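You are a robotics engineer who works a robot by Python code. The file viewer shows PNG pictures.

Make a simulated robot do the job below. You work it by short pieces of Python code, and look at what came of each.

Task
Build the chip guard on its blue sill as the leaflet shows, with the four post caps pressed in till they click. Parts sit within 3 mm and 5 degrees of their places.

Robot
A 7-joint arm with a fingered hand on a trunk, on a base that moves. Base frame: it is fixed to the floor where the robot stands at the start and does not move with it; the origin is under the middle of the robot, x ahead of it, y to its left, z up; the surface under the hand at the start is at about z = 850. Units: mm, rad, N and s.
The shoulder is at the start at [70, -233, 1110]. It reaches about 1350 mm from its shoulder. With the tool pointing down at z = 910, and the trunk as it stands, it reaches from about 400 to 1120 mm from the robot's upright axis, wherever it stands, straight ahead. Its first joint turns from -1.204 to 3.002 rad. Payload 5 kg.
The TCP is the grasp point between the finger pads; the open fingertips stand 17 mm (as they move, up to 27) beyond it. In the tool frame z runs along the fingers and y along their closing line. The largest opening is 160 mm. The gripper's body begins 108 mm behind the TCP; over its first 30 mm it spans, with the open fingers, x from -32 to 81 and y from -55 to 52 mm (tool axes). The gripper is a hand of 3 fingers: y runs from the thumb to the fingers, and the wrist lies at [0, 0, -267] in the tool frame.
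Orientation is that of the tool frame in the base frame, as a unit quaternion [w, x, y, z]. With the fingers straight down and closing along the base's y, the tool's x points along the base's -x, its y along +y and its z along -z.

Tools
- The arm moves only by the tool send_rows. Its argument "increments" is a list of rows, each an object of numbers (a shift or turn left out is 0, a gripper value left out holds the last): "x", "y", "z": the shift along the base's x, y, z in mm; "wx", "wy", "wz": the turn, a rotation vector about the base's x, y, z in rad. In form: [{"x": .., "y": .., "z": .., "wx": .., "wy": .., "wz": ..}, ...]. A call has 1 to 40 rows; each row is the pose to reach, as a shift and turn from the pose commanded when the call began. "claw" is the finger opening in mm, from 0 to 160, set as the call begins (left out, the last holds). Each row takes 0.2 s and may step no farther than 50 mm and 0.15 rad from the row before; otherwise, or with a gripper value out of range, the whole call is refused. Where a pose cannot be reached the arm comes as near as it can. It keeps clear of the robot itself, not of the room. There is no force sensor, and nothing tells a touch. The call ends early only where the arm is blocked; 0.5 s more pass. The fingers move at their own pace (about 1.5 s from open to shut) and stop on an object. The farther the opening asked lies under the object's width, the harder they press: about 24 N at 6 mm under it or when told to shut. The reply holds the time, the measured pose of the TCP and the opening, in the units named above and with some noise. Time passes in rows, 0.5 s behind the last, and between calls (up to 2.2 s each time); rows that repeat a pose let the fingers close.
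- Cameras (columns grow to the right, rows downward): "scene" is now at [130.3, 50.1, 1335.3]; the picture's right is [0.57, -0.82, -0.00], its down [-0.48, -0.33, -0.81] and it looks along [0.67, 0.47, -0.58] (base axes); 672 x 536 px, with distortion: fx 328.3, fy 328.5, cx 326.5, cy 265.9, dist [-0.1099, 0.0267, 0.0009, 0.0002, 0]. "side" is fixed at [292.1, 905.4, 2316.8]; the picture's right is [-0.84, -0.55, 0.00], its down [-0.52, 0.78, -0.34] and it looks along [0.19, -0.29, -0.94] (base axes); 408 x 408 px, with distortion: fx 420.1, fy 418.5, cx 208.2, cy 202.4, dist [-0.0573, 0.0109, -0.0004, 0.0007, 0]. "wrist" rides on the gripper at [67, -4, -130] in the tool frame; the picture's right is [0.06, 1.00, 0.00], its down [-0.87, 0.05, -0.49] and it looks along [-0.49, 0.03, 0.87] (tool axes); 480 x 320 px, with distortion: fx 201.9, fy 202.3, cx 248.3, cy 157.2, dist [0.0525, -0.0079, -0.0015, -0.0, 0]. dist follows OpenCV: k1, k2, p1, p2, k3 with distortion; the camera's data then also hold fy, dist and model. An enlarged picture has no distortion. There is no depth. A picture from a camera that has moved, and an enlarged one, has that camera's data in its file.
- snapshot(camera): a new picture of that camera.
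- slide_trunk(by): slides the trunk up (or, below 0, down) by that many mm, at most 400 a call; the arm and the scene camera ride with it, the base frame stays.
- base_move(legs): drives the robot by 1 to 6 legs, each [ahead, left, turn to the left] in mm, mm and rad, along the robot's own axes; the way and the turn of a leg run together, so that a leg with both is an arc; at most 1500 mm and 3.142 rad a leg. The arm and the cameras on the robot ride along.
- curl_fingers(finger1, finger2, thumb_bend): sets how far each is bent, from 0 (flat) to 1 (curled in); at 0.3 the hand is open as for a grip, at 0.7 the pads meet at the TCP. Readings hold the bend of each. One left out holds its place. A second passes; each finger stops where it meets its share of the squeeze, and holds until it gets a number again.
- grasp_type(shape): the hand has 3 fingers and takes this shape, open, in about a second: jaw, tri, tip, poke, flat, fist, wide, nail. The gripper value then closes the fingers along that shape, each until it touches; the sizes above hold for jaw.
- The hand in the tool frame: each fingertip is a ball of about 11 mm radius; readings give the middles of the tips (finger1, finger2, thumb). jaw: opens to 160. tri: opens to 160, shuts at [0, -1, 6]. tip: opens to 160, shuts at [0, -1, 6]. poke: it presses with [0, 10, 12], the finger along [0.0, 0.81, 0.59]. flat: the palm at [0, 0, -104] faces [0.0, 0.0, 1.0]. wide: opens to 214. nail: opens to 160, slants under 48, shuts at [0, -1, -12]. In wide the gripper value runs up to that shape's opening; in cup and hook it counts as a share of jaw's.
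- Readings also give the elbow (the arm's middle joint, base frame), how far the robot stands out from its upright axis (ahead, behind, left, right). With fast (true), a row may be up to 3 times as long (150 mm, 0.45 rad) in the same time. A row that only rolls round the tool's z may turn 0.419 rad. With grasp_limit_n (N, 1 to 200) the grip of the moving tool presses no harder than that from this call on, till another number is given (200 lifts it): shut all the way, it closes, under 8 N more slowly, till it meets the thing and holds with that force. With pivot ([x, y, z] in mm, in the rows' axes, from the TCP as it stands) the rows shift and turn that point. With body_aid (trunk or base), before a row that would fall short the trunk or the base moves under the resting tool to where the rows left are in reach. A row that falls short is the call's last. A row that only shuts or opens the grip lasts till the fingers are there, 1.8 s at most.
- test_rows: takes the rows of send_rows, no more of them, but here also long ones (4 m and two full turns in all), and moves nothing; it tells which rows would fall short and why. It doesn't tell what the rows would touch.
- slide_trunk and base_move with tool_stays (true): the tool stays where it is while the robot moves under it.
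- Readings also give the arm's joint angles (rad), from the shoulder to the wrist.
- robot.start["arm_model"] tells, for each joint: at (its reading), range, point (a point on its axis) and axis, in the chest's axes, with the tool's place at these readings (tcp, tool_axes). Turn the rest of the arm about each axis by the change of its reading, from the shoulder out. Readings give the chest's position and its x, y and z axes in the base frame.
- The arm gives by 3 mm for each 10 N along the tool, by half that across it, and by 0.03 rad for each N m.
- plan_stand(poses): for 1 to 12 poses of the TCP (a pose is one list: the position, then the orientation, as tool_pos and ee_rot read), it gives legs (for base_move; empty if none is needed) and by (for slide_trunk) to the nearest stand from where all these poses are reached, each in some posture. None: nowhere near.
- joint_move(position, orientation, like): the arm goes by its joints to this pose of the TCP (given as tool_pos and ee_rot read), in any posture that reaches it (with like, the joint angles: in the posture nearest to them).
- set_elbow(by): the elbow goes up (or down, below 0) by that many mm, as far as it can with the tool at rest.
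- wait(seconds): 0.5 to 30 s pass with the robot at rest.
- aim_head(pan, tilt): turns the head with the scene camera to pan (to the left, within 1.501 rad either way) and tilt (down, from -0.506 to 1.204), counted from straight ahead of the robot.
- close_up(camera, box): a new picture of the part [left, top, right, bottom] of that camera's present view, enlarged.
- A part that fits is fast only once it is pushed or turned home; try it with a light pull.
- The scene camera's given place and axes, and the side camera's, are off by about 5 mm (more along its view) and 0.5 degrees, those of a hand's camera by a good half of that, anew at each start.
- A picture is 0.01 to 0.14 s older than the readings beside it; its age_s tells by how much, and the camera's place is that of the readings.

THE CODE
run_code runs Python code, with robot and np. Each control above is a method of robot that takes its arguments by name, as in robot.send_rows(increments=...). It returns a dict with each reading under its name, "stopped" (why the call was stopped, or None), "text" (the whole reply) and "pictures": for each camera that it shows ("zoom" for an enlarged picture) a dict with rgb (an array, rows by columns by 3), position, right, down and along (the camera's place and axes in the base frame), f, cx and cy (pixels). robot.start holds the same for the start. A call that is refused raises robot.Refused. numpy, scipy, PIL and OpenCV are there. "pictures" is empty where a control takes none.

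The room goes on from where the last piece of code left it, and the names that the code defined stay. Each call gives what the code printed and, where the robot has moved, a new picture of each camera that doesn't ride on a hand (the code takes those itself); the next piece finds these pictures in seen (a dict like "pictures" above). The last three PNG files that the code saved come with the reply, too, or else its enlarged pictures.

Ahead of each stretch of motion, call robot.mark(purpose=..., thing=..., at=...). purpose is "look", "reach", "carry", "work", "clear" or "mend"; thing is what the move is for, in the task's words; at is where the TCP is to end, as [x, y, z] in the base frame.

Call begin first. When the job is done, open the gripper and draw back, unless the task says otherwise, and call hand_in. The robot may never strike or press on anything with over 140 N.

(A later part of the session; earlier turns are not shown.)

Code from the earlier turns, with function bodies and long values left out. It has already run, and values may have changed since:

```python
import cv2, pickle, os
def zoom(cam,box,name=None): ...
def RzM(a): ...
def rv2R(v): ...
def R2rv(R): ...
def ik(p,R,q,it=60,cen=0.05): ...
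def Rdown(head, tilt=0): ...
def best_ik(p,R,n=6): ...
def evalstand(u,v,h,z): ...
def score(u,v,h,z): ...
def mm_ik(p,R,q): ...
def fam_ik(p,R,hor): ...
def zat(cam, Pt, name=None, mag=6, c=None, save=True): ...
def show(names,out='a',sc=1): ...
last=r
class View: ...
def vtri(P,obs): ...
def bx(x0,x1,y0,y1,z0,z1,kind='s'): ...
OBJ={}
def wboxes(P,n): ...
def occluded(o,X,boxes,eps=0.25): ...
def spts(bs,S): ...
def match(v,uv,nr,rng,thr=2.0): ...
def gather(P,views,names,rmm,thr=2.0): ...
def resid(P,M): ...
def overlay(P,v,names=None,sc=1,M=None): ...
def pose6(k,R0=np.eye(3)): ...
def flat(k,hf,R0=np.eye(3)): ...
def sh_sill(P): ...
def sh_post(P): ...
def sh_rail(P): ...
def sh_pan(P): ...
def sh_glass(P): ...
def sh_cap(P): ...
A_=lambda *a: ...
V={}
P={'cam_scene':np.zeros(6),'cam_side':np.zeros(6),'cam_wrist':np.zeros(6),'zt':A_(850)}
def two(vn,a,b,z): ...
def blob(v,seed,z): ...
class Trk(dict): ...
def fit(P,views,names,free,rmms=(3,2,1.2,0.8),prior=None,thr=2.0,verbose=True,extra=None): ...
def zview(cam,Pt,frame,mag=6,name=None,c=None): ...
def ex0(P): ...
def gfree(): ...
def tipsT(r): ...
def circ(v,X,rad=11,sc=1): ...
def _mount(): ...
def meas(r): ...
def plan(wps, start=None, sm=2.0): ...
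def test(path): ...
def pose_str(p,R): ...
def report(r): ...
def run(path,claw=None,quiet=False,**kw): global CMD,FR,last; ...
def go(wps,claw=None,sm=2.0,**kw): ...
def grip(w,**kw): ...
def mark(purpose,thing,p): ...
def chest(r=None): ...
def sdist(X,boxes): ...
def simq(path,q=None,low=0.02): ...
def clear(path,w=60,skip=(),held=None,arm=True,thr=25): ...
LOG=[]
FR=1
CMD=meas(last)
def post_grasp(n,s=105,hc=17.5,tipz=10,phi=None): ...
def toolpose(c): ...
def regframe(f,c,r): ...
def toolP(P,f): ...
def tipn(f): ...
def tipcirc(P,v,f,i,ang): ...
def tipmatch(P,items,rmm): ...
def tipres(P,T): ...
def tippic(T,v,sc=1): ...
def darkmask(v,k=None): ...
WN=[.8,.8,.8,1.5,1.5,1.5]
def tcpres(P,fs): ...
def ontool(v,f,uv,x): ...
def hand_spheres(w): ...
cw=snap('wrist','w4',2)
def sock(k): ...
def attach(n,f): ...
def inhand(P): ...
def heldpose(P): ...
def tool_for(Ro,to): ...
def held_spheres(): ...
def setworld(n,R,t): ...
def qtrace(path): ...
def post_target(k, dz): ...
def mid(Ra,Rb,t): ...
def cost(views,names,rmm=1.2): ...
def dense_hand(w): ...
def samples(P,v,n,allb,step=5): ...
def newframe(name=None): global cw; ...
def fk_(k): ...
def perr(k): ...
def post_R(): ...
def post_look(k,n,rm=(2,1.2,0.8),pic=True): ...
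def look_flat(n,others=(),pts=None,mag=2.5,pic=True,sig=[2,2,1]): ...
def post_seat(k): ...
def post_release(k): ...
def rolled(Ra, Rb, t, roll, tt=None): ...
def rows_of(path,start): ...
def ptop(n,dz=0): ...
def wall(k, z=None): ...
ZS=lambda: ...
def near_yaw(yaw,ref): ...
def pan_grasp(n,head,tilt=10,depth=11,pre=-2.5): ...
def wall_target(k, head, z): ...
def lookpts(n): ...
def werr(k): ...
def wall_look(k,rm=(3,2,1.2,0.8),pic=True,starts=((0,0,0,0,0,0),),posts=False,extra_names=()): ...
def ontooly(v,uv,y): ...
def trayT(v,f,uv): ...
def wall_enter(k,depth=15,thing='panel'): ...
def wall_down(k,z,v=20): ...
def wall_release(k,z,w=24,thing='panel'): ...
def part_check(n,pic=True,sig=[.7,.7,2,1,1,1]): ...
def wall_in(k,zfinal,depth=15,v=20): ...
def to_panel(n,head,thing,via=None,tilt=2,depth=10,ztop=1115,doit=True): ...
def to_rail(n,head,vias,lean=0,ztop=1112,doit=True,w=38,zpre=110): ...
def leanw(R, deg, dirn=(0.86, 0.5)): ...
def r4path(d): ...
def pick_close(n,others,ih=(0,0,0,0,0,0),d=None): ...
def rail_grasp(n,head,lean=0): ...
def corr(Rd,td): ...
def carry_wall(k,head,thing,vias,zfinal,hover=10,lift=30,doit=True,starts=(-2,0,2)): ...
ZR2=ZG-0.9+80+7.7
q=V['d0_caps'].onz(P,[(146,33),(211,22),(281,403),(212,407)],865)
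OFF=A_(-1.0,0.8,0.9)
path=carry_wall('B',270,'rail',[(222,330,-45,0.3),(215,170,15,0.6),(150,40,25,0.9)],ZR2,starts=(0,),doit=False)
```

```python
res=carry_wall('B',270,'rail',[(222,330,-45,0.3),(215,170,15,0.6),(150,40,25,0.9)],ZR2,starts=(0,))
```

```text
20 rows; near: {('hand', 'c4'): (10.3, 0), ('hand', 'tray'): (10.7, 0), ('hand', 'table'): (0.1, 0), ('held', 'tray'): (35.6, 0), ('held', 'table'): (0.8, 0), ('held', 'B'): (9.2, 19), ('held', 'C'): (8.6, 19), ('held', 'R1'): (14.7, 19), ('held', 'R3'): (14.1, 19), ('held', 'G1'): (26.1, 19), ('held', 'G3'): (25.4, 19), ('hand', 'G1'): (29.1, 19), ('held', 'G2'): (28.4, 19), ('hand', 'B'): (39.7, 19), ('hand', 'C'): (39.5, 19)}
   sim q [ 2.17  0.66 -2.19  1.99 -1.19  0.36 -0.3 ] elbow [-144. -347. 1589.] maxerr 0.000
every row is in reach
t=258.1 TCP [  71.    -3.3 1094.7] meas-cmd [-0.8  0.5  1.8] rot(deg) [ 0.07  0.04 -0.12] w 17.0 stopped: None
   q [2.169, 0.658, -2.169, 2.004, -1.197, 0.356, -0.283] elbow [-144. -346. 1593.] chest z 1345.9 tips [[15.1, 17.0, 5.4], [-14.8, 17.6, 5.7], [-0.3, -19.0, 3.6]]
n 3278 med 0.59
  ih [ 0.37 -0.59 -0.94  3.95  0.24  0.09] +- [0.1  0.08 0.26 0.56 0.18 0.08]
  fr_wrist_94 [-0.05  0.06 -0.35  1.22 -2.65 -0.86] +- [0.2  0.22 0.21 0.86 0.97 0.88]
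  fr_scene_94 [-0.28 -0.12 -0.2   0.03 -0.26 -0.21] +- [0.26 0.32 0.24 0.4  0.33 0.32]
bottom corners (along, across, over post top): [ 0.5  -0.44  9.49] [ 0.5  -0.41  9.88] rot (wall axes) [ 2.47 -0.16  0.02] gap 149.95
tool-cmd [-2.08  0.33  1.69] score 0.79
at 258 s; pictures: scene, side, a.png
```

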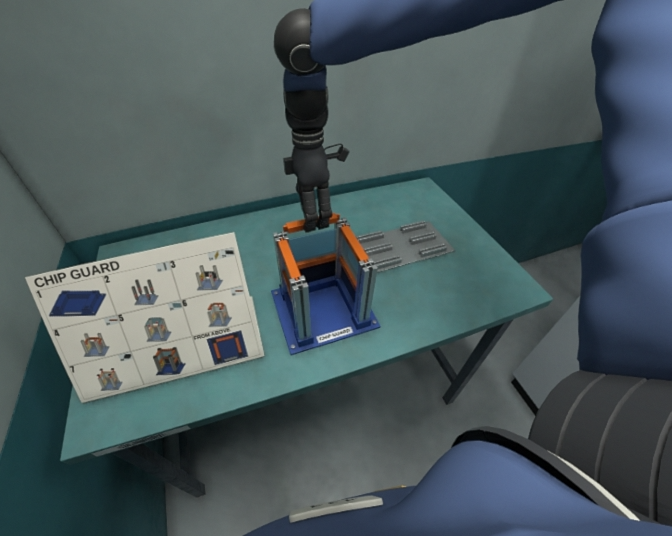

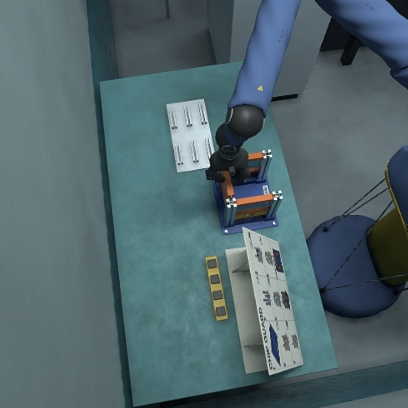

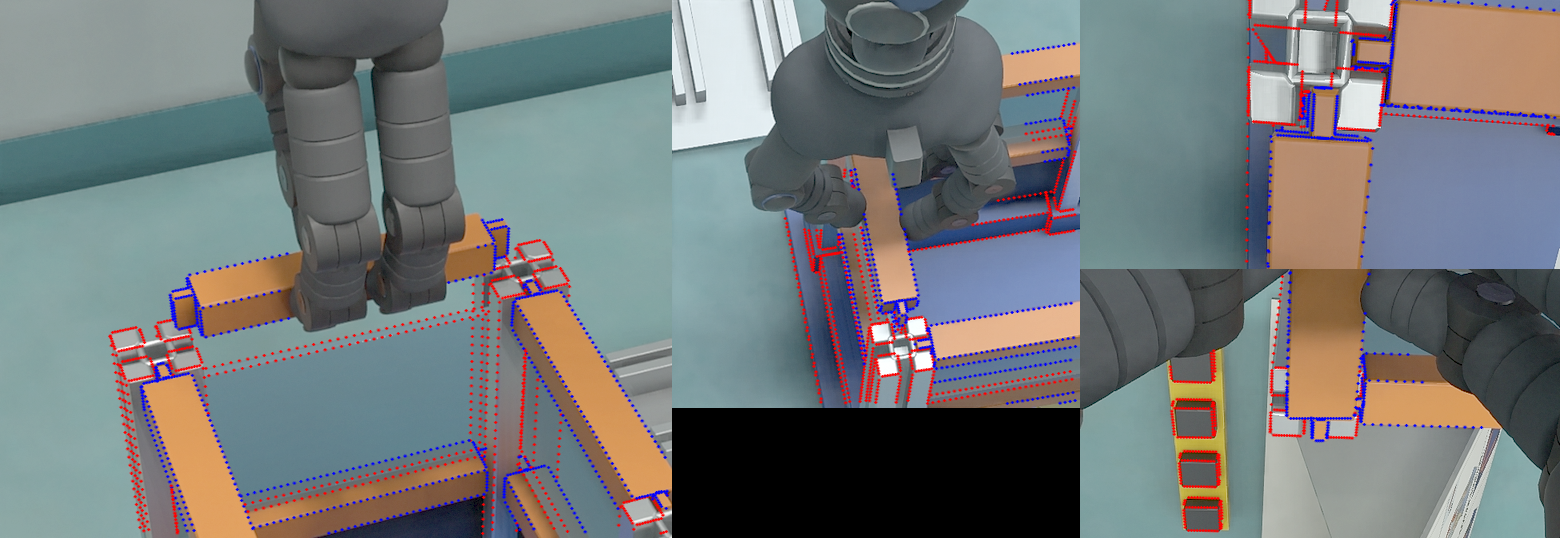

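```python
r=wall_enter('B',17.3); wall_look('B',rm=(2,1.2,0.8))
```

```text
bottom corners (along, across, over post top): [ 0.5  -0.44  9.49] [ 0.5  -0.41  9.88] rot (wall axes) [ 2.47 -0.16  0.02] gap 149.95
t=259.8 TCP [  71.2   -3.3 1067.5] meas-cmd [-1.1  0.3  1.3] rot(deg) [ 0.05  0.13 -0.15] w 17.0 stopped: None
   q [2.124, 0.648, -2.176, 1.972, -1.192, 0.367, -0.304] elbow [-133. -341. 1572.] chest z 1346.0 tips [[15.1, 17.0, 5.4], [-14.8, 17.6, 5.7], [-0.3, -19.0, 3.6]]
n 3497 med 0.58
  ih [ 0.33 -0.64 -1.11  4.07  0.1  -0.05] +- [0.1  0.07 0.24 0.6  0.2  0.08]
  fr_wrist_95 [-0.58  0.59  0.69 -0.62 -2.45  2.72] +- [0.16 0.24 0.18 1.08 0.77 0.73]
  fr_scene_95 [-0.33 -0.1  -0.04  0.01 -0.32 -0.22] +- [0.26 0.32 0.24 0.4  0.33 0.33]
bottom corners (along, across, over post top): [ -0.48  -0.56 -16.45] [ -0.49   0.42 -16.74] rot (wall axes) [-0.07  0.12  0.42] gap 149.95
tool-cmd [-1.58  0.93  2.  ] score 0.83
at 260 s; pictures: scene, side, a.png
```

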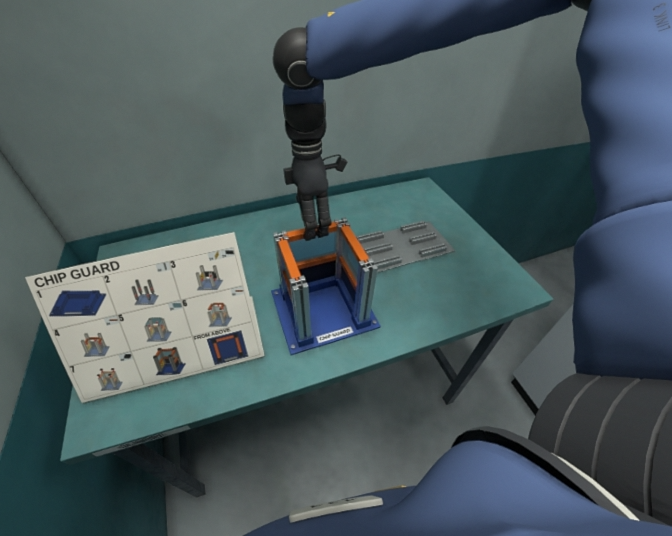

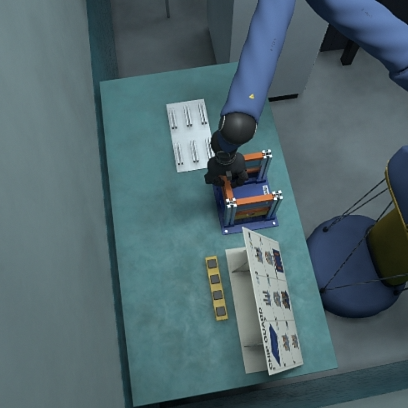

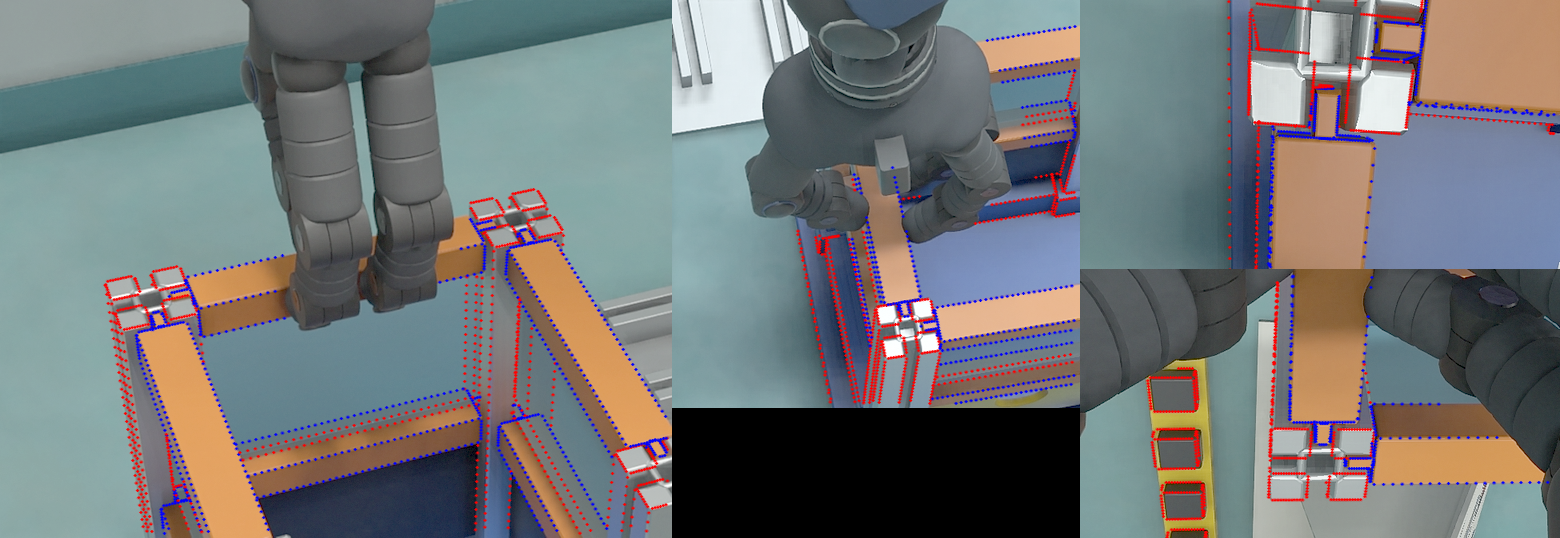

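```python
from PIL import Image
def gam(im,g=0.6): return ((im/255.)**g*255).astype(np.uint8)
z1=zview('wrist',A_(153,240,870),FR,6,c=cw); z2=zview('side',A_(153,240,870),FR,6); z3=zview('wrist',ptop('B'),FR,6,c=cw); z4=zview('wrist',ptop('C'),FR,6,c=cw)
z5=zoom('scene',[85,350,150,402])
w92=V['w92'].rgb[0:160,280:440]
show([cv2.resize(gam(z1.rgb),None,fx=1.5,fy=1.5,interpolation=cv2.INTER_CUBIC),cv2.resize(gam(w92),None,fx=4,fy=4,interpolation=cv2.INTER_CUBIC)],'a')
show([gam(z5['rgb']),gam(z2.rgb)],'b')
show([cv2.resize(z3.rgb,None,fx=1.5,fy=1.5,interpolation=cv2.INTER_CUBIC),cv2.resize(z4.rgb,None,fx=1.5,fy=1.5,interpolation=cv2.INTER_CUBIC)],'c')
print(OBJ['tray'][0](P),OBJ['tray'][1](P))
```

```text
[(array([0., 0., 7.]), array([ 20.5, 110.5,   7. ]), 'o')] (array([[ 1.  , -0.01,  0.  ],
       [ 0.01,  1.  ,  0.  ],
       [ 0.  ,  0.  ,  1.  ]]), array([153.1, 296.7, 851. ]))
at 260 s; pictures: a.png, b.png, c.png
```

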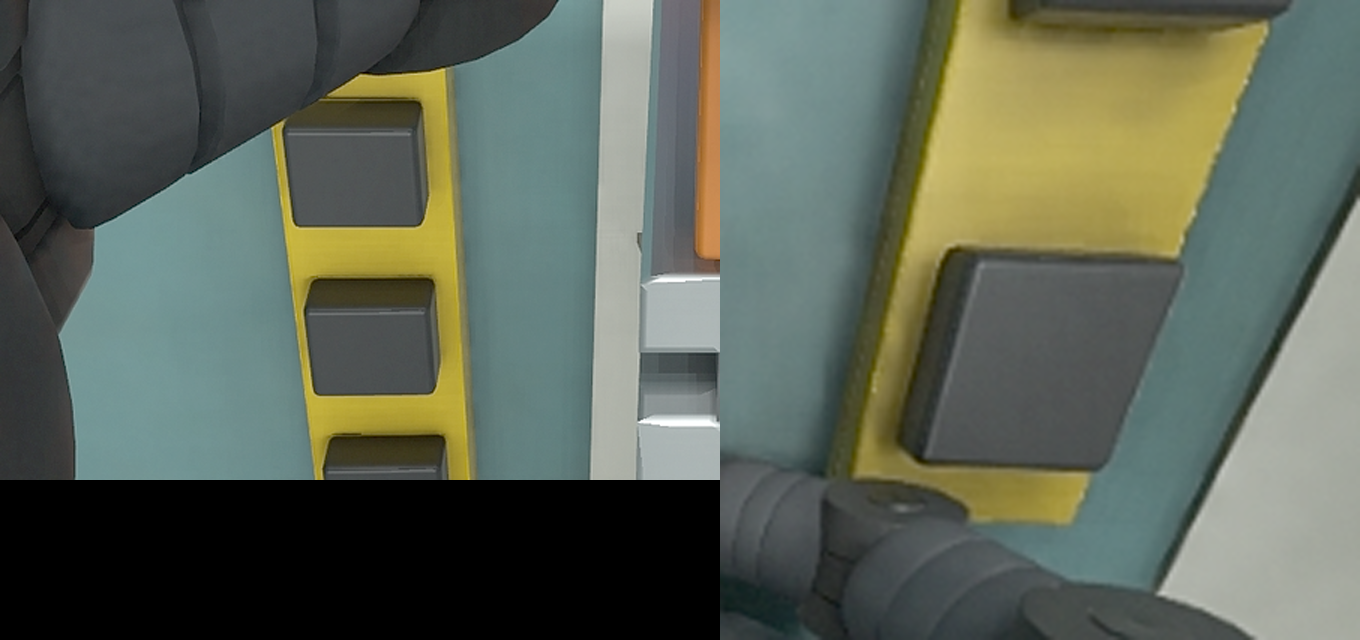

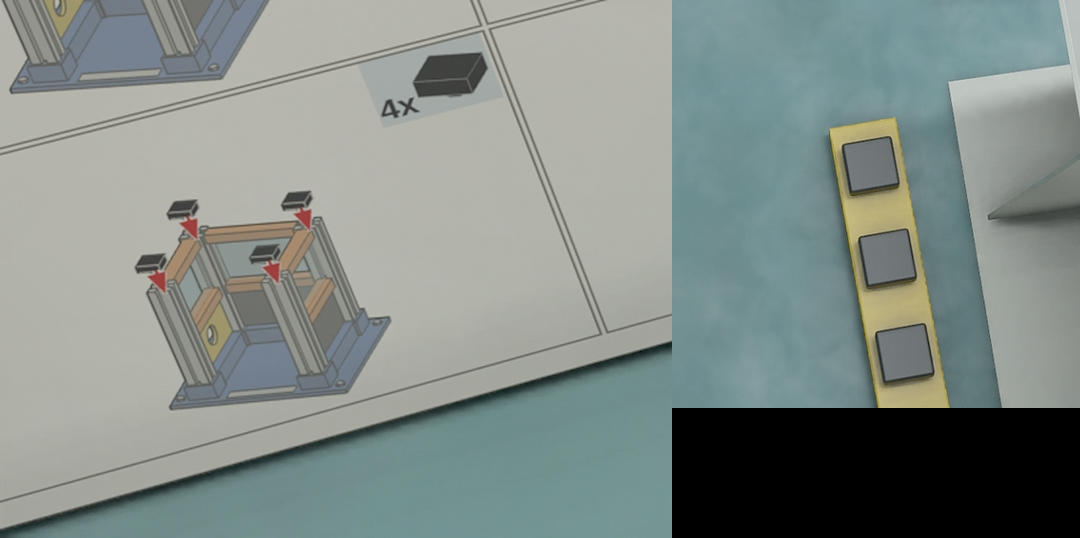

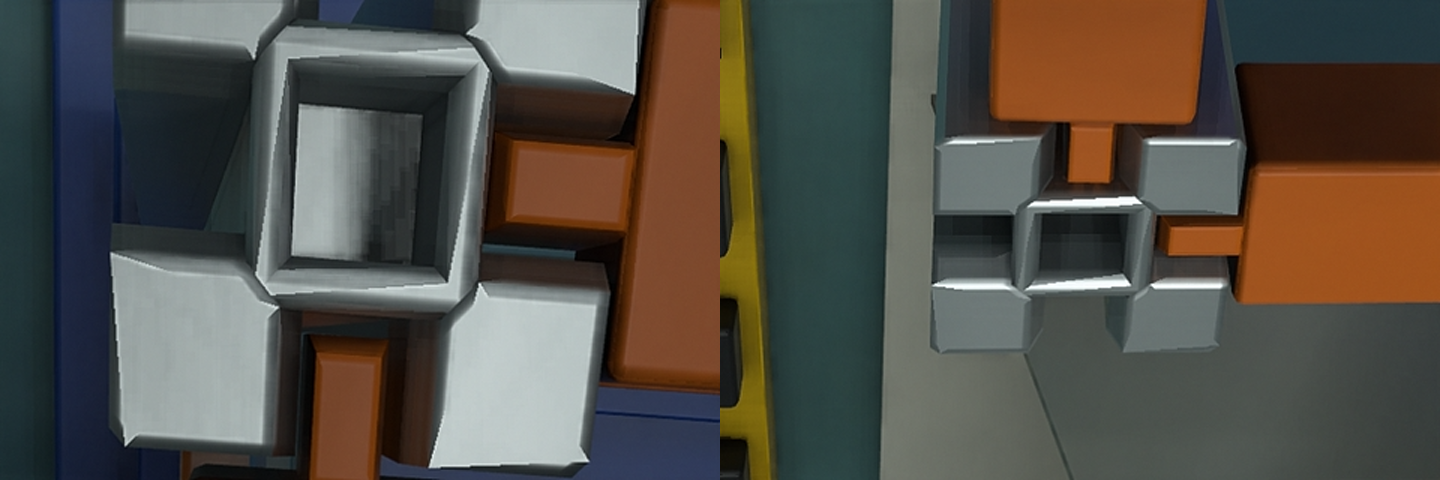

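```python
P['dtray']=A_(20.3,110.3); P['ptray']=A_(153.1,296.7,0.7)
OBJ['tray']=(lambda P:[bx(-P['dtray'][0],P['dtray'][0],-P['dtray'][1],P['dtray'][1],0,P['htray'][0])], lambda P:(RzM(np.radians(P['ptray'][2])),A_(P['ptray'][0],P['ptray'][1],P['zt'][0])))
z1b=zview('wrist',A_(153,350,870),FR,6,c=cw); z2b=zview('side',A_(153,340,870),FR,6)
vs=[V['w92'],V['w93'],z1,z1b,z2,z2b]
CAPS=['c1','c2','c3','c4']
fit(P,vs,CAPS+['tray'],{'dtray':[1,1],'ptray':[1,1,.5],'htray':[1],'dcap':[.5,1],'c1':[1,1,1],'c2':[1,1,1],'c3':[1,1,1],'c4':[1,1,1],'fr_wrist_%d'%FR:[.3,.3,.3,1,1,1],fk_('side'):[1]*6},rmms=(2,1.5,1,0.8),verbose=2)
show([overlay(P,x) for x in [z1,z1b,z2]],'a')
o=overlay(P,V['w92']); show([cv2.resize(o[0:160,280:440],None,fx=4,fy=4,interpolation=cv2.INTER_CUBIC)],'b')
print(P['rtip'],P['tipoff'])
print([(f,l['grip_width'],l['fingertips']) for f,t,_,l in LOG if 24<l['grip_width']<46][:12])
```

```text
n 1441 med 0.4
  dtray [ 19.79 109.79] +- [0.08 0.22]
  ptray [153.86 296.47   0.69] +- [0.16 0.25 0.08]
  htray [14.06] +- [0.32]
  dcap [14.92  9.75] +- [0.05 0.17]
  c1 [154.85 213.86   0.69] +- [0.21 0.2  0.55]
  c2 [154.25 268.9    0.86] +- [0.19 0.18 0.47]
  c3 [153.51 323.96   0.55] +- [0.2  0.15 0.47]
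  c4 [152.73 379.01   0.49] +- [0.2  0.14 0.49]
  fr_wrist_95 [ 0.1  -0.07  0.12 -0.82 -0.71 -0.02] +- [0.26 0.26 0.29 0.63 0.64 0.87]
  fr_side_95 [-0.22 -0.18 -0.13 -0.18  0.51 -0.05] +- [0.83 0.83 0.94 0.57 0.58 0.86]
[10.37 11.66] [ 0.    0.02  0.2  -0.02 -0.12 -0.23]
[(4, 28.8, [[14.8, 23.7, 7.0], [-14.8, 25.7, 6.1], [0.2, -25.5, 4.5]]), (5, 26.1, [[14.7, 22.5, 5.9], [-14.9, 23.3, 6.2], [0.3, -23.9, 3.2]]), (6, 26.2, [[14.7, 22.5, 5.9], [-14.9, 23.3, 6.2], [0.3, -23.9, 3.2]]), (7, 26.2, [[14.7, 22.5, 5.9], [-14.9, 23.3, 6.2], [0.3, -23.9, 3.2]]), (11, 25.5, [[15.4, 23.0, 5.7], [-14.7, 22.5, 5.5], [0.3, -23.6, 4.3]]), (12, 24.4, [[15.7, 22.1, 5.9], [-14.7, 22.5, 5.5], [0.3, -23.6, 4.3]]), (13, 24.8, [[15.7, 22.1, 5.9], [-15.8, 21.6, 6.1], [0.3, -23.6, 4.3]]), (16, 26.7, [[15.4, 22.2, 5.8], [-15.3, 23.2, 6.3], [-0.1, -24.0, 4.0]]), (17, 26.7, [[15.4, 22.2, 5.8], [-15.3, 23.2, 6.3], [-0.1, -24.0, 4.0]]), (18, 26.7, [[15.4, 22.2, 5.8], [-15.3, 23.2, 6.3], [-0.1, -24.0, 4.0]]), (20, 41.5, [[15.1, 31.6, 5.8], [-15.6, 31.2, 7.2], [0.3, -33.1, 4.5]]), (21, 42.2, [[15.1, 31.6, 5.8], [-15.6, 31.2, 7.2], [0.3, -33.1, 4.5]])]
at 260 s; pictures: a.png, b.png
```

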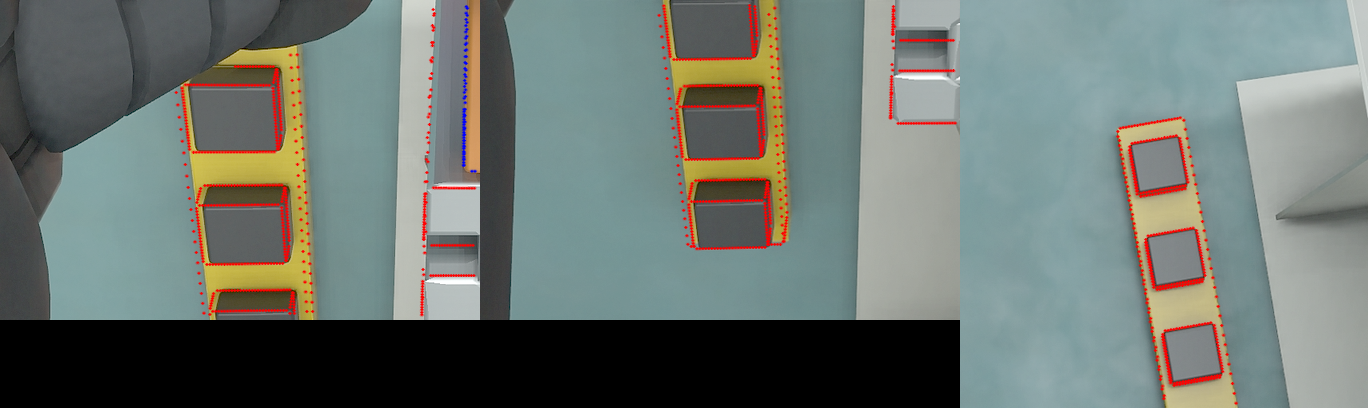

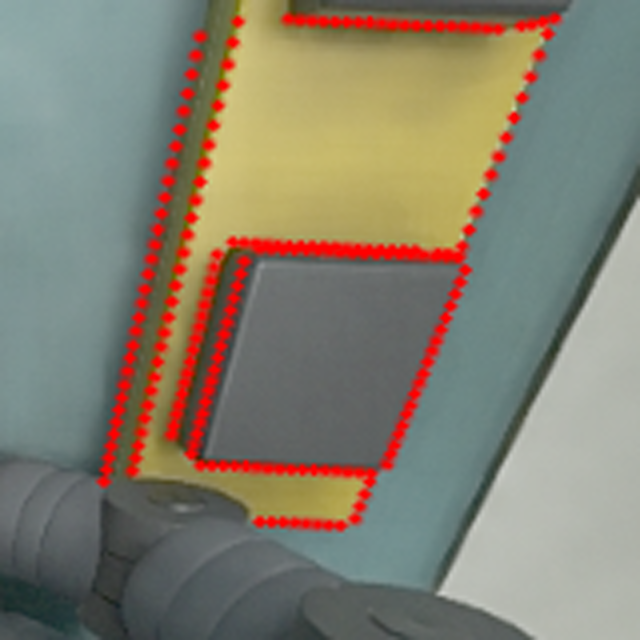

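```python
P['dtray']=A_(20.,110.); P['dcap']=A_(14.93,9.9); P['htray']=A_(14.0)
CAPROLL=-1.2
def cap_grasp(n,head=270,h=8.9):
    R,t=OBJ[n][1](P); Rg=Rdown(near_yaw(P[n][2],head))@rv2R([np.radians(CAPROLL),0,0])
    return t+A_(0,0,h)-Rg@A_(0,-0.5,5.45),Rg
def to_cap(n,vias,head=270,ztop=1112,doit=True,w=40,zpre=70,first=22):
    p0,R0=CMD; g,Rg=cap_grasp(n,head); up=A_(p0[0],p0[1],ztop)
    wps=[(p0+A_(0,0,first),R0,25),(up,R0,42)]+[(A_(*v_[:3]),mid(R0,Rg,v_[3])) for v_ in vias]+[(g-OFF+A_(6,0,zpre),Rg),(g-OFF+A_(0,0,20),Rg,40),(g-OFF,Rg,11)]
    path=plan(wps); print(clear(path,w,thr=35)); tx=test(path); print(tx)
    if doit and tx.startswith('every'):
        mark('reach','post cap',g); run(path,claw=w if abs(last['grip_width']-w)>3 else None)
        look_cap(n,head)
    return path
def look_cap(n,head=270):
    R,t=OBJ[n][1](P); oth=[m for m in CAPS if m!=n and 'w'+m not in P]+['tray']
    vs,off=look_flat(n,oth,pts=[t+A_(0,0,10),t+A_(0,-40,0)],mag=4); g,Rg=cap_grasp(n,head)
    print('tool - grasp',toolP(P,FR)[0]-g,'rot',np.degrees(R2rv(toolP(P,FR)[1]@Rg.T)))
print(list(OBJ))
for n in OBJ:
    if n[0] in 'lL' or 'leaf' in n: print(n,[(np.round(b[1]),np.round(b[2])) for b in wboxes(P,n)])
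OFF=A_(-1.3,1.4,0.9)
path=to_cap('c1',[(150,60,1110,0.5),(175,175,1030,1.0)],ztop=1105,doit=False)
print(np.round([p for p,R in path]))
```

```text
['sill', 'A', 'B', 'C', 'D', 'R1', 'R2', 'R3', 'R4', 'R5', 'R6', 'Y', 'K1', 'K2', 'G1', 'G2', 'G3', 'leaf', 'leafbase', 'rack', 'c1', 'c2', 'c3', 'c4', 'tray']
leaf [(array([-20., 381., 983.]), array([  2., 210., 152.]))]
leafbase [(array([  2., 382., 852.]), array([ 98., 210.,   2.]))]
20 rows; near: {('hand', 'R6'): (9.6, 0), ('hand', 'G1'): (21.5, 0), ('hand', 'C'): (26.2, 4), ('hand', 'leaf'): (16.6, 15), ('hand', 'c1'): (4.2, 19), ('hand', 'c2'): (-0.5, 19), ('hand', 'tray'): (-3.1, 19), ('hand', 'table'): (9.0, 19), ('hand', 'leafbase'): (33.3, 19)}
   sim q [ 1.71  0.29 -2.03  1.6  -1.13  0.13  1.33] elbow [  -2. -155. 1407.] maxerr 0.000
every row is in reach
[[  72.   -4. 1073.]
 [  74.   -2. 1091.]
 [  82.    5. 1105.]
 [  95.   15. 1106.]
 [ 109.   26. 1107.]
 [ 122.   37. 1108.]
 [ 135.   48. 1109.]
 [ 147.   61. 1107.]
 [ 154.   77. 1098.]
 [ 158.   97. 1084.]
 [ 162.  117. 1070.]
 [ 167.  137. 1057.]
 [ 171.  156. 1043.]
 [ 172.  176. 1021.]
 [ 168.  195.  987.]
 [ 162.  208.  946.]
 [ 158.  213.  911.]
 [ 156.  213.  890.]
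 [ 156.  213.  881.]
 [ 156.  213.  878.]]
at 260 s; pictures: scene, side
```

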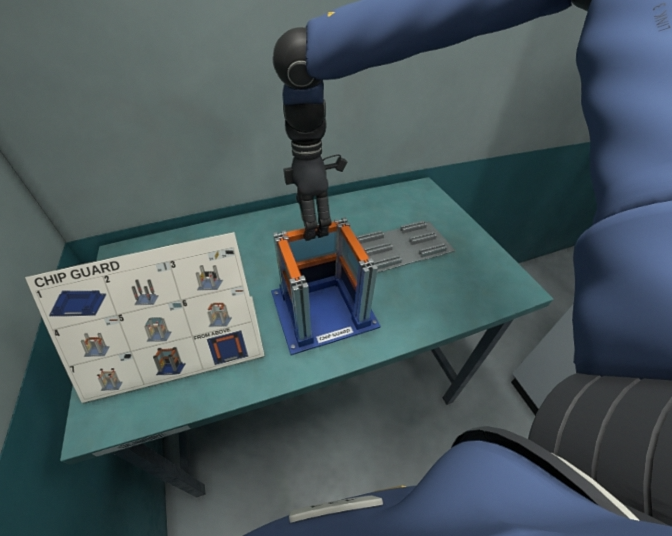

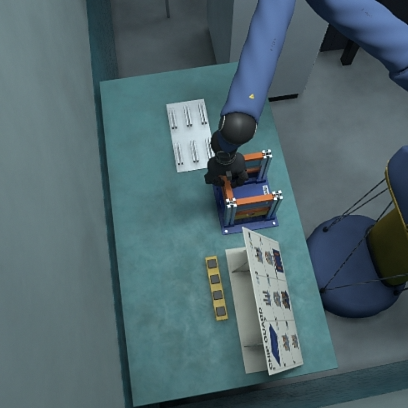

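```python
def yaw90(y,head): return y+90*np.round((head-y)/90)
def cap_grasp(n,head=270,h=8.9):
    R,t=OBJ[n][1](P); Rg=Rdown(yaw90(P[n][2],head))@rv2R([np.radians(CAPROLL),0,0])
    return t+A_(0,0,h)-Rg@A_(0,-0.5,5.45),Rg
print([m for m in dir(z2) if m[0]!='_'])
def ray(v,uv):
    R,o=v.pose(P); x=cv2.undistortPoints(np.array([[uv]],float),v.K,getattr(v,'dist',getattr(v,'D',None)))[0,0]; d=R.T@A_(x[0],x[1],1); return o,d/np.linalg.norm(d)
def onz(v,uv,z):
    o,d=ray(v,uv); return o+d*(z-o[2])/d[2]
print('foot',onz(z2,(318,217),855))
zs=zview('side',A_(40,380,900),FR,2.5); zw=zview('wrist',A_(30,300,950),FR,2.5,c=cw)
show([cv2.resize(zs.rgb,None,fx=2,fy=2,interpolation=cv2.INTER_CUBIC),cv2.resize(zw.rgb,None,fx=2,fy=2,interpolation=cv2.INTER_CUBIC)],'a')
```

```text
['K', 'R', 'cam', 'dist', 'frame', 'img', 'mask', 'name', 'onz', 'p', 'pose', 'proj', 'ray', 'rgb']
foot [ 89.55 252.19 855.  ]
at 260 s; pictures: a.png
```

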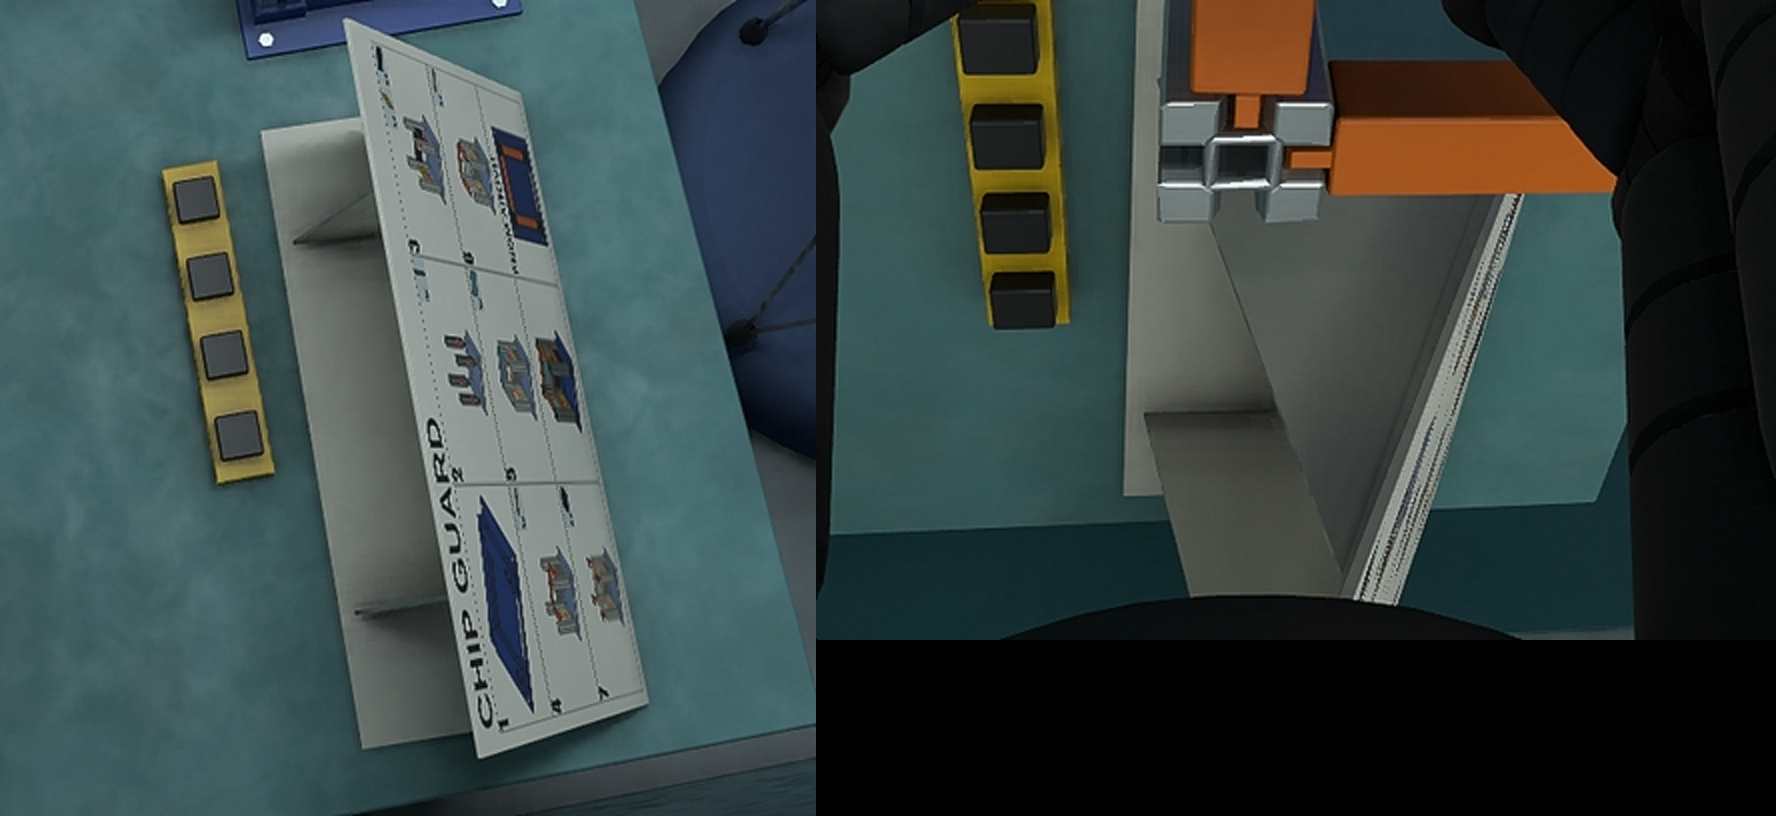

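```python
def onv(v,uv,vv):
    o,d=ray(v,uv); return o+d*(vv-o[1])/d[1]
g1=onv(zw,((1212-816)/2,226/2),251); g2=onv(zw,((1340-816)/2,575/2),251); print(g1,g2, onv(zs,(368/2,192/2),252))
a=A_(90,252,855); b=g2.copy(); b[1]=252; d=(b-a); L=np.linalg.norm(d); d/=L; Rg_=np.c_[np.cross([0,1,0],d),[0,1,0],d]
OBJ['gusset']=(lambda P,L=L:[bx(-20,0,-2,2,0,L,'o')],lambda P,Rg_=Rg_,a=a:(Rg_,a))
print(Rg_)
path=to_cap('c1',[(150,60,1110,0.5),(175,175,1030,1.0)],ztop=1105,doit=False)
f,bb=dense_hand(40); H=np.r_[f,bb]
for n in['c1','c2','c3','c4']:
    g,Rg=cap_grasp(n); print(n,[(m,round((sdist(H[:,:3]@Rg.T+g,wboxes(P,m))-H[:,3]).min(),1)) for m in('gusset','leaf','leafbase')])
```

```text
[ 65.99 251.   932.24] [  31.53  251.   1051.74] [ 49.54 252.   995.18]
[[ 0.96  0.   -0.28]
 [-0.    1.    0.  ]
 [ 0.28  0.    0.96]]
14 rows; near: {('hand', 'R6'): (9.6, 0), ('hand', 'G1'): (21.4, 0), ('hand', 'C'): (27.7, 3), ('hand', 'leaf'): (32.8, 6), ('hand', 'c1'): (4.3, 13), ('hand', 'c2'): (20.0, 13), ('hand', 'tray'): (2.4, 13), ('hand', 'gusset'): (19.8, 13), ('hand', 'leafbase'): (20.0, 13), ('hand', 'table'): (9.0, 13)}
   sim q [ 1.79  0.23 -2.17  1.59 -1.03  0.22 -0.2 ] elbow [  -2. -126. 1445.] maxerr 0.000
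every row is in reach
c1 [('gusset', np.float64(15.1)), ('leaf', np.float64(51.3)), ('leafbase', np.float64(18.6))]
c2 [('gusset', np.float64(6.7)), ('leaf', np.float64(51.4)), ('leafbase', np.float64(18.7))]
c3 [('gusset', np.float64(41.3)), ('leaf', np.float64(51.4)), ('leafbase', np.float64(18.6))]
c4 [('gusset', np.float64(93.7)), ('leaf', np.float64(51.3)), ('leafbase', np.float64(18.6))]
at 260 s; pictures: scene, side
```

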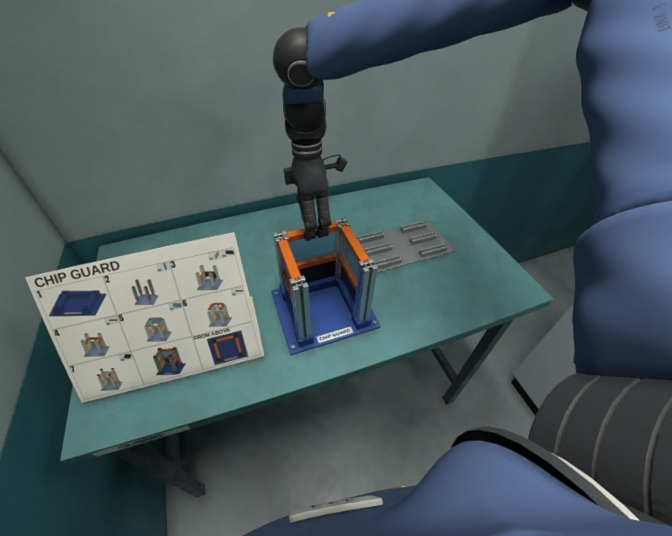

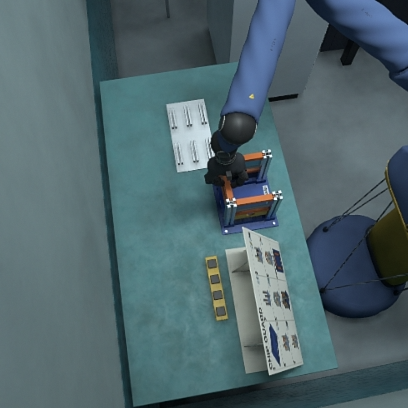

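```python
wall_release('B',ZR2+0.5,w=40,thing='rail')
path=to_cap('c1',[(150,60,1110,0.5),(175,175,1030,1.0)],ztop=1105)
part_check('R6',sig=[.7,.7,2,2,1,1])
```

```text
bottom corners (along, across, over post top): [  0.43  -0.71 -16.31] [  0.43  -0.16 -16.54] rot (wall axes) [-0.06  0.1   0.23] gap 149.95
t=261.0 TCP [  71.4   -3.2 1067. ] meas-cmd [-0.9  0.4  0.8] rot(deg) [ 0.2   0.07 -0.  ] w 40.1 stopped: None
   q [2.124, 0.648, -2.176, 1.972, -1.19, 0.367, -0.304] elbow [-133. -341. 1572.] chest z 1345.9 tips [[15.0, 30.7, 6.0], [-15.5, 30.7, 5.9], [-0.1, -30.6, 4.2]]
14 rows; near: {('hand', 'R6'): (9.9, 0), ('hand', 'G1'): (21.4, 0), ('hand', 'C'): (27.7, 3), ('hand', 'leaf'): (32.8, 6), ('hand', 'c1'): (4.3, 13), ('hand', 'c2'): (20.0, 13), ('hand', 'tray'): (2.4, 13), ('hand', 'gusset'): (19.8, 13), ('hand', 'leafbase'): (20.0, 13), ('hand', 'table'): (9.0, 13)}
   sim q [ 1.79  0.23 -2.17  1.59 -1.03  0.22 -0.19] elbow [  -2. -126. 1445.] maxerr 0.000
every row is in reach
t=264.4 TCP [153.4 212.9 878.3] meas-cmd [-2.4  0.5 -0.2] rot(deg) [ 0.12 -0.02  0.35] w 39.0 stopped: None
   q [1.796, 0.241, -2.159, 1.614, -1.031, 0.209, -0.188] elbow [  -2. -125. 1452.] chest z 1346.2 tips [[15.0, 30.7, 6.0], [-15.5, 30.7, 5.9], [0.2, -31.7, 4.0]]
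n 596 med 0.6
  fr_wrist_97 [ 0.63 -0.01 -0.   -0.48 -0.81  0.66] +- [0.31 0.3  0.3  1.65 1.78 1.48]
  c1 [154.72 214.4    0.69] +- [0.14 0.12 0.14]
moved [-0.13  0.54 -0.01] tool-cmd [-1.26  0.18  0.63] [ 0.16 -0.05  0.36] score 0.79
tool - grasp [ 0.17 -1.76 -0.27] rot [ 0.16 -0.05  0.36]
R6 shift from its place [ 0.    0.27 -0.58 -0.21 -0.69 -0.11] score 0.5
at 264 s; pictures: scene, side, a.png, b.png
```

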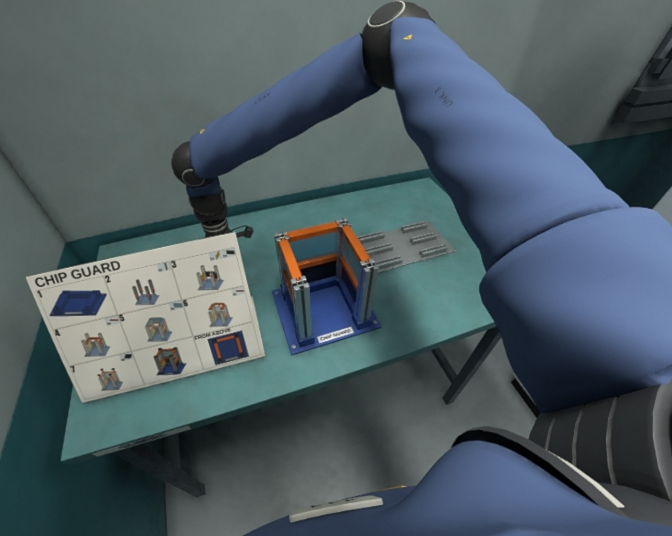

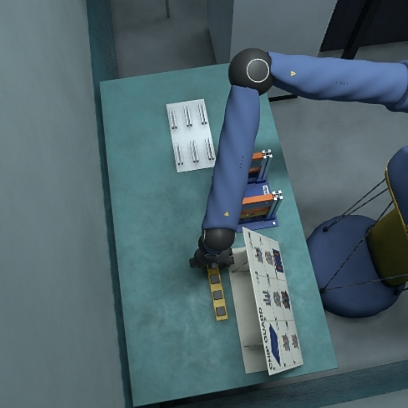

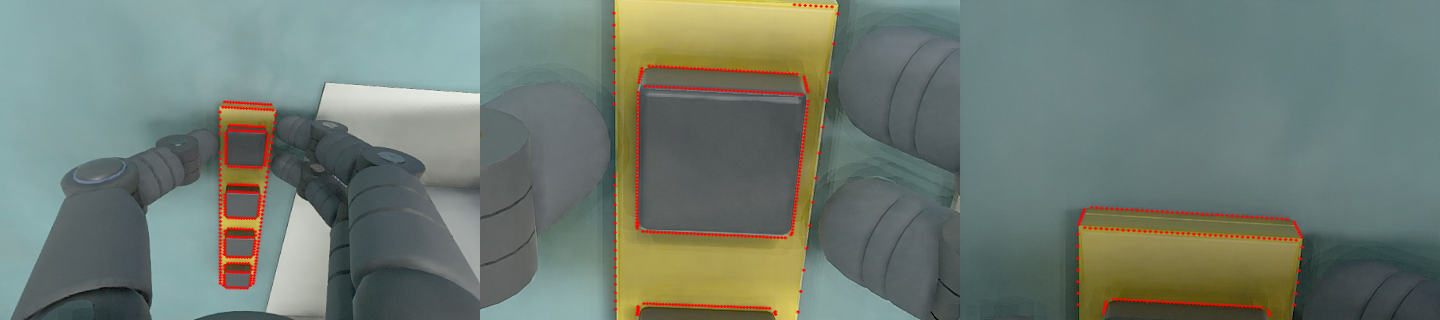

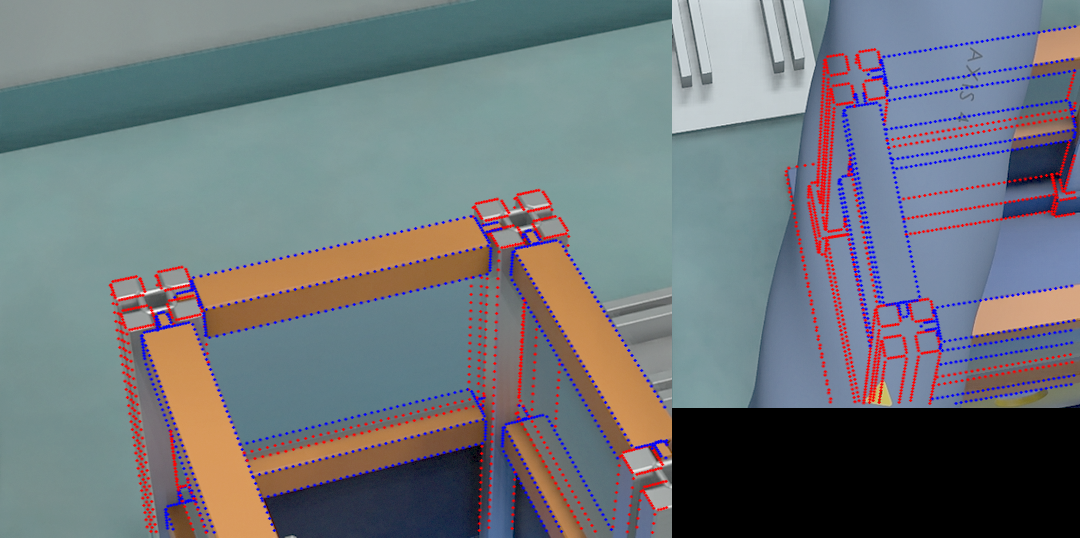

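```python
def cap_fit(n,others,sig=[1,1,1,2,1.5,1.5],pic='b',att=False):
    v=newframe(); R,t=OBJ[n][1](P); vs=[v,zview('wrist',t+A_(0,0,8),FR,4,c=cw)]
    if others: fit(P,vs,others,{fk_('wrist'):WN},rmms=(2,1),verbose=False,extra=lambda P:tcpres(P,[FR]))
    if att: attach(n,FR)
    fit(P,vs,[n],{'ih':sig},rmms=(2,1.2,0.8,0.6),prior={'ih':P['ih'].copy()}); R,t=inhand(P)
    top=t+R@A_(0,0,10)
    print('score',round(cost(vs,[n]),2),'top centre in tool',top,'up in tool (deg)',np.degrees(R[:2,2]),'tips',last['fingertips'],'w',last['grip_width'])
    show([overlay(P,x) for x in vs]+[cv2.resize(gam(vs[1].rgb),None,fx=1.5,fy=1.5,interpolation=cv2.INTER_CUBIC)],pic)
    return vs
tg=(CMD[0]+A_(-0.1,1.6,0.1),rv2R(np.radians([0,0,-0.3]))@CMD[1])
run([tg],quiet=True)
r=run([tg]*3,0,grasp_limit_n=8)
vs=cap_fit('c1',['c2','c3','c4','tray'],att=True)
print('tool',toolP(P,FR)[0])
```

```text
t=266.4 TCP [154.7 213.6 879.4] meas-cmd [-1.  -0.4  0.8] rot(deg) [ 0.16 -0.13  0.04] w 26.3 stopped: None
   q [1.794, 0.239, -2.155, 1.611, -1.033, 0.209, -0.18] elbow [  -8. -126. 1450.] chest z 1346.3 tips [[15.3, 23.5, 5.6], [-15.2, 23.8, 6.2], [-0.2, -23.8, 5.4]]
n 161 med 0.37
  ih [-0.06  0.76  0.77  0.49  2.4  -0.05] +- [0.27 0.13 0.61 1.38 0.76 0.59]
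score 0.87 top centre in tool [-0.4   0.59  5.  ] up in tool (deg) [-2.62  1.62] tips [[15.3, 23.5, 5.6], [-15.2, 23.8, 6.2], [-0.2, -23.8, 5.4]] w 26.3
tool [154.63 214.11 879.23]
at 266 s; pictures: scene, side, b.png
```

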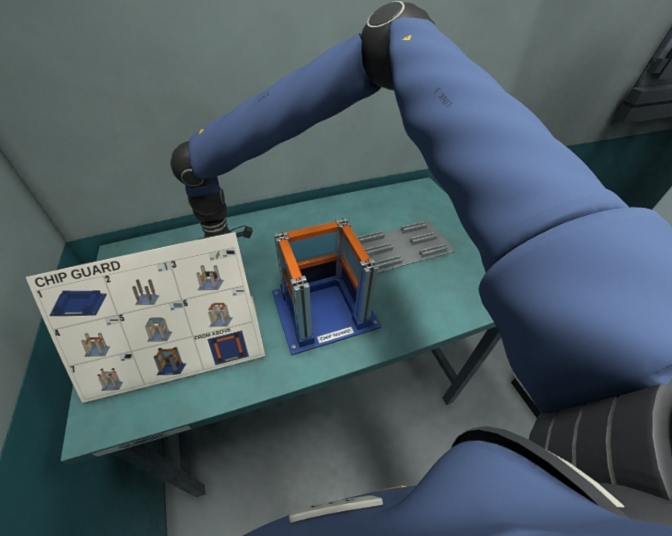

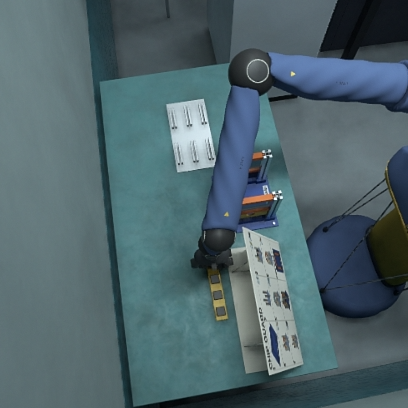

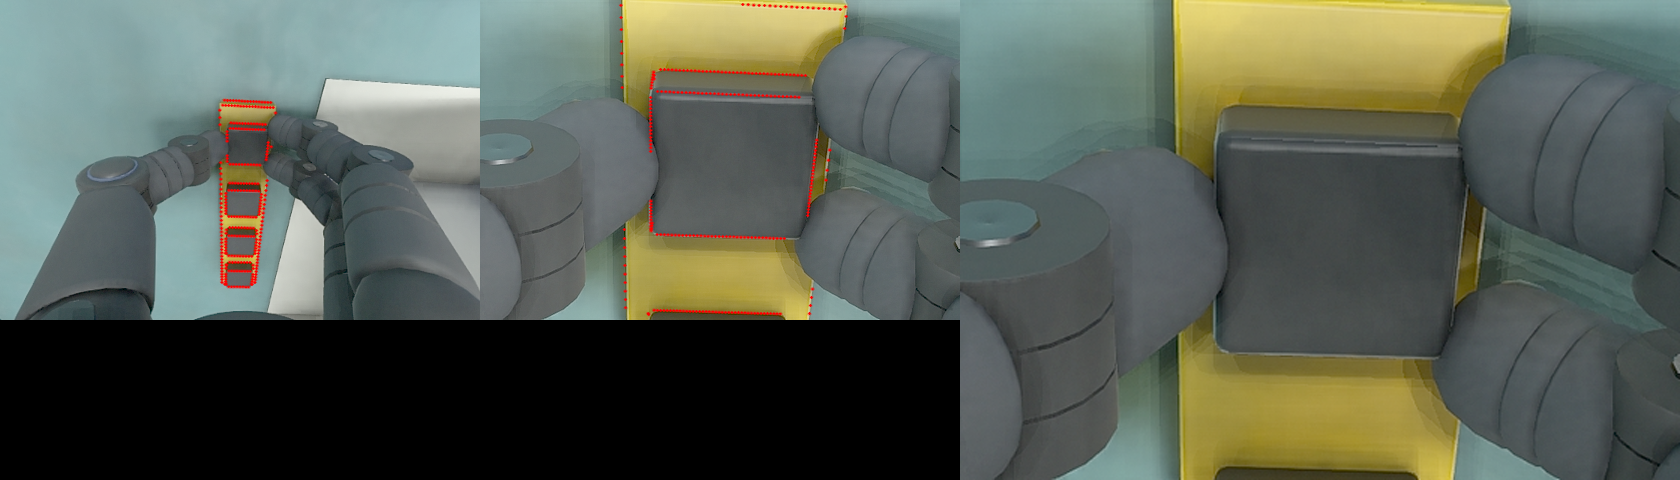

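```python
P['ih']=A_(0,0.75,0,0,0,0)
z_before=vs[1].rgb.copy(); box_c=OBJ['c1'][1](P)[1]
mark('carry','post cap',ptop('D')+A_(0,0,14.5))
p0,R0=CMD
r=run([(p0+A_(0,0,z),R0) for z in(1.5,3.5,7)])
vs=cap_fit('c1',['c2','c3','c4','tray'],sig=[1,1,1,2,0.7,1.5])
print('cap',OBJ['c1'][1](P)[1])
```

```text
t=267.4 TCP [154.3 215.5 886.3] meas-cmd [-1.3  1.4  0.7] rot(deg) [ 0.16 -0.13  0.04] w 26.4 stopped: None
   q [1.808, 0.239, -2.162, 1.618, -1.028, 0.222, -0.175] elbow [  -4. -126. 1458.] chest z 1345.8 tips [[15.3, 23.5, 5.6], [-15.2, 23.8, 6.2], [-0.2, -23.8, 5.4]]
n 160 med 0.35
  ih [-0.1   0.67  1.05  0.32  0.55 -0.18] +- [0.26 0.12 0.59 1.43 0.58 0.59]
score 0.83 top centre in tool [-0.39  0.5   5.26] up in tool (deg) [-0.77  1.45] tips [[15.3, 23.5, 5.6], [-15.2, 23.8, 6.2], [-0.2, -23.8, 5.4]] w 26.4
cap [153.64 214.63 870.44]
at 267 s; pictures: scene, side, b.png
```

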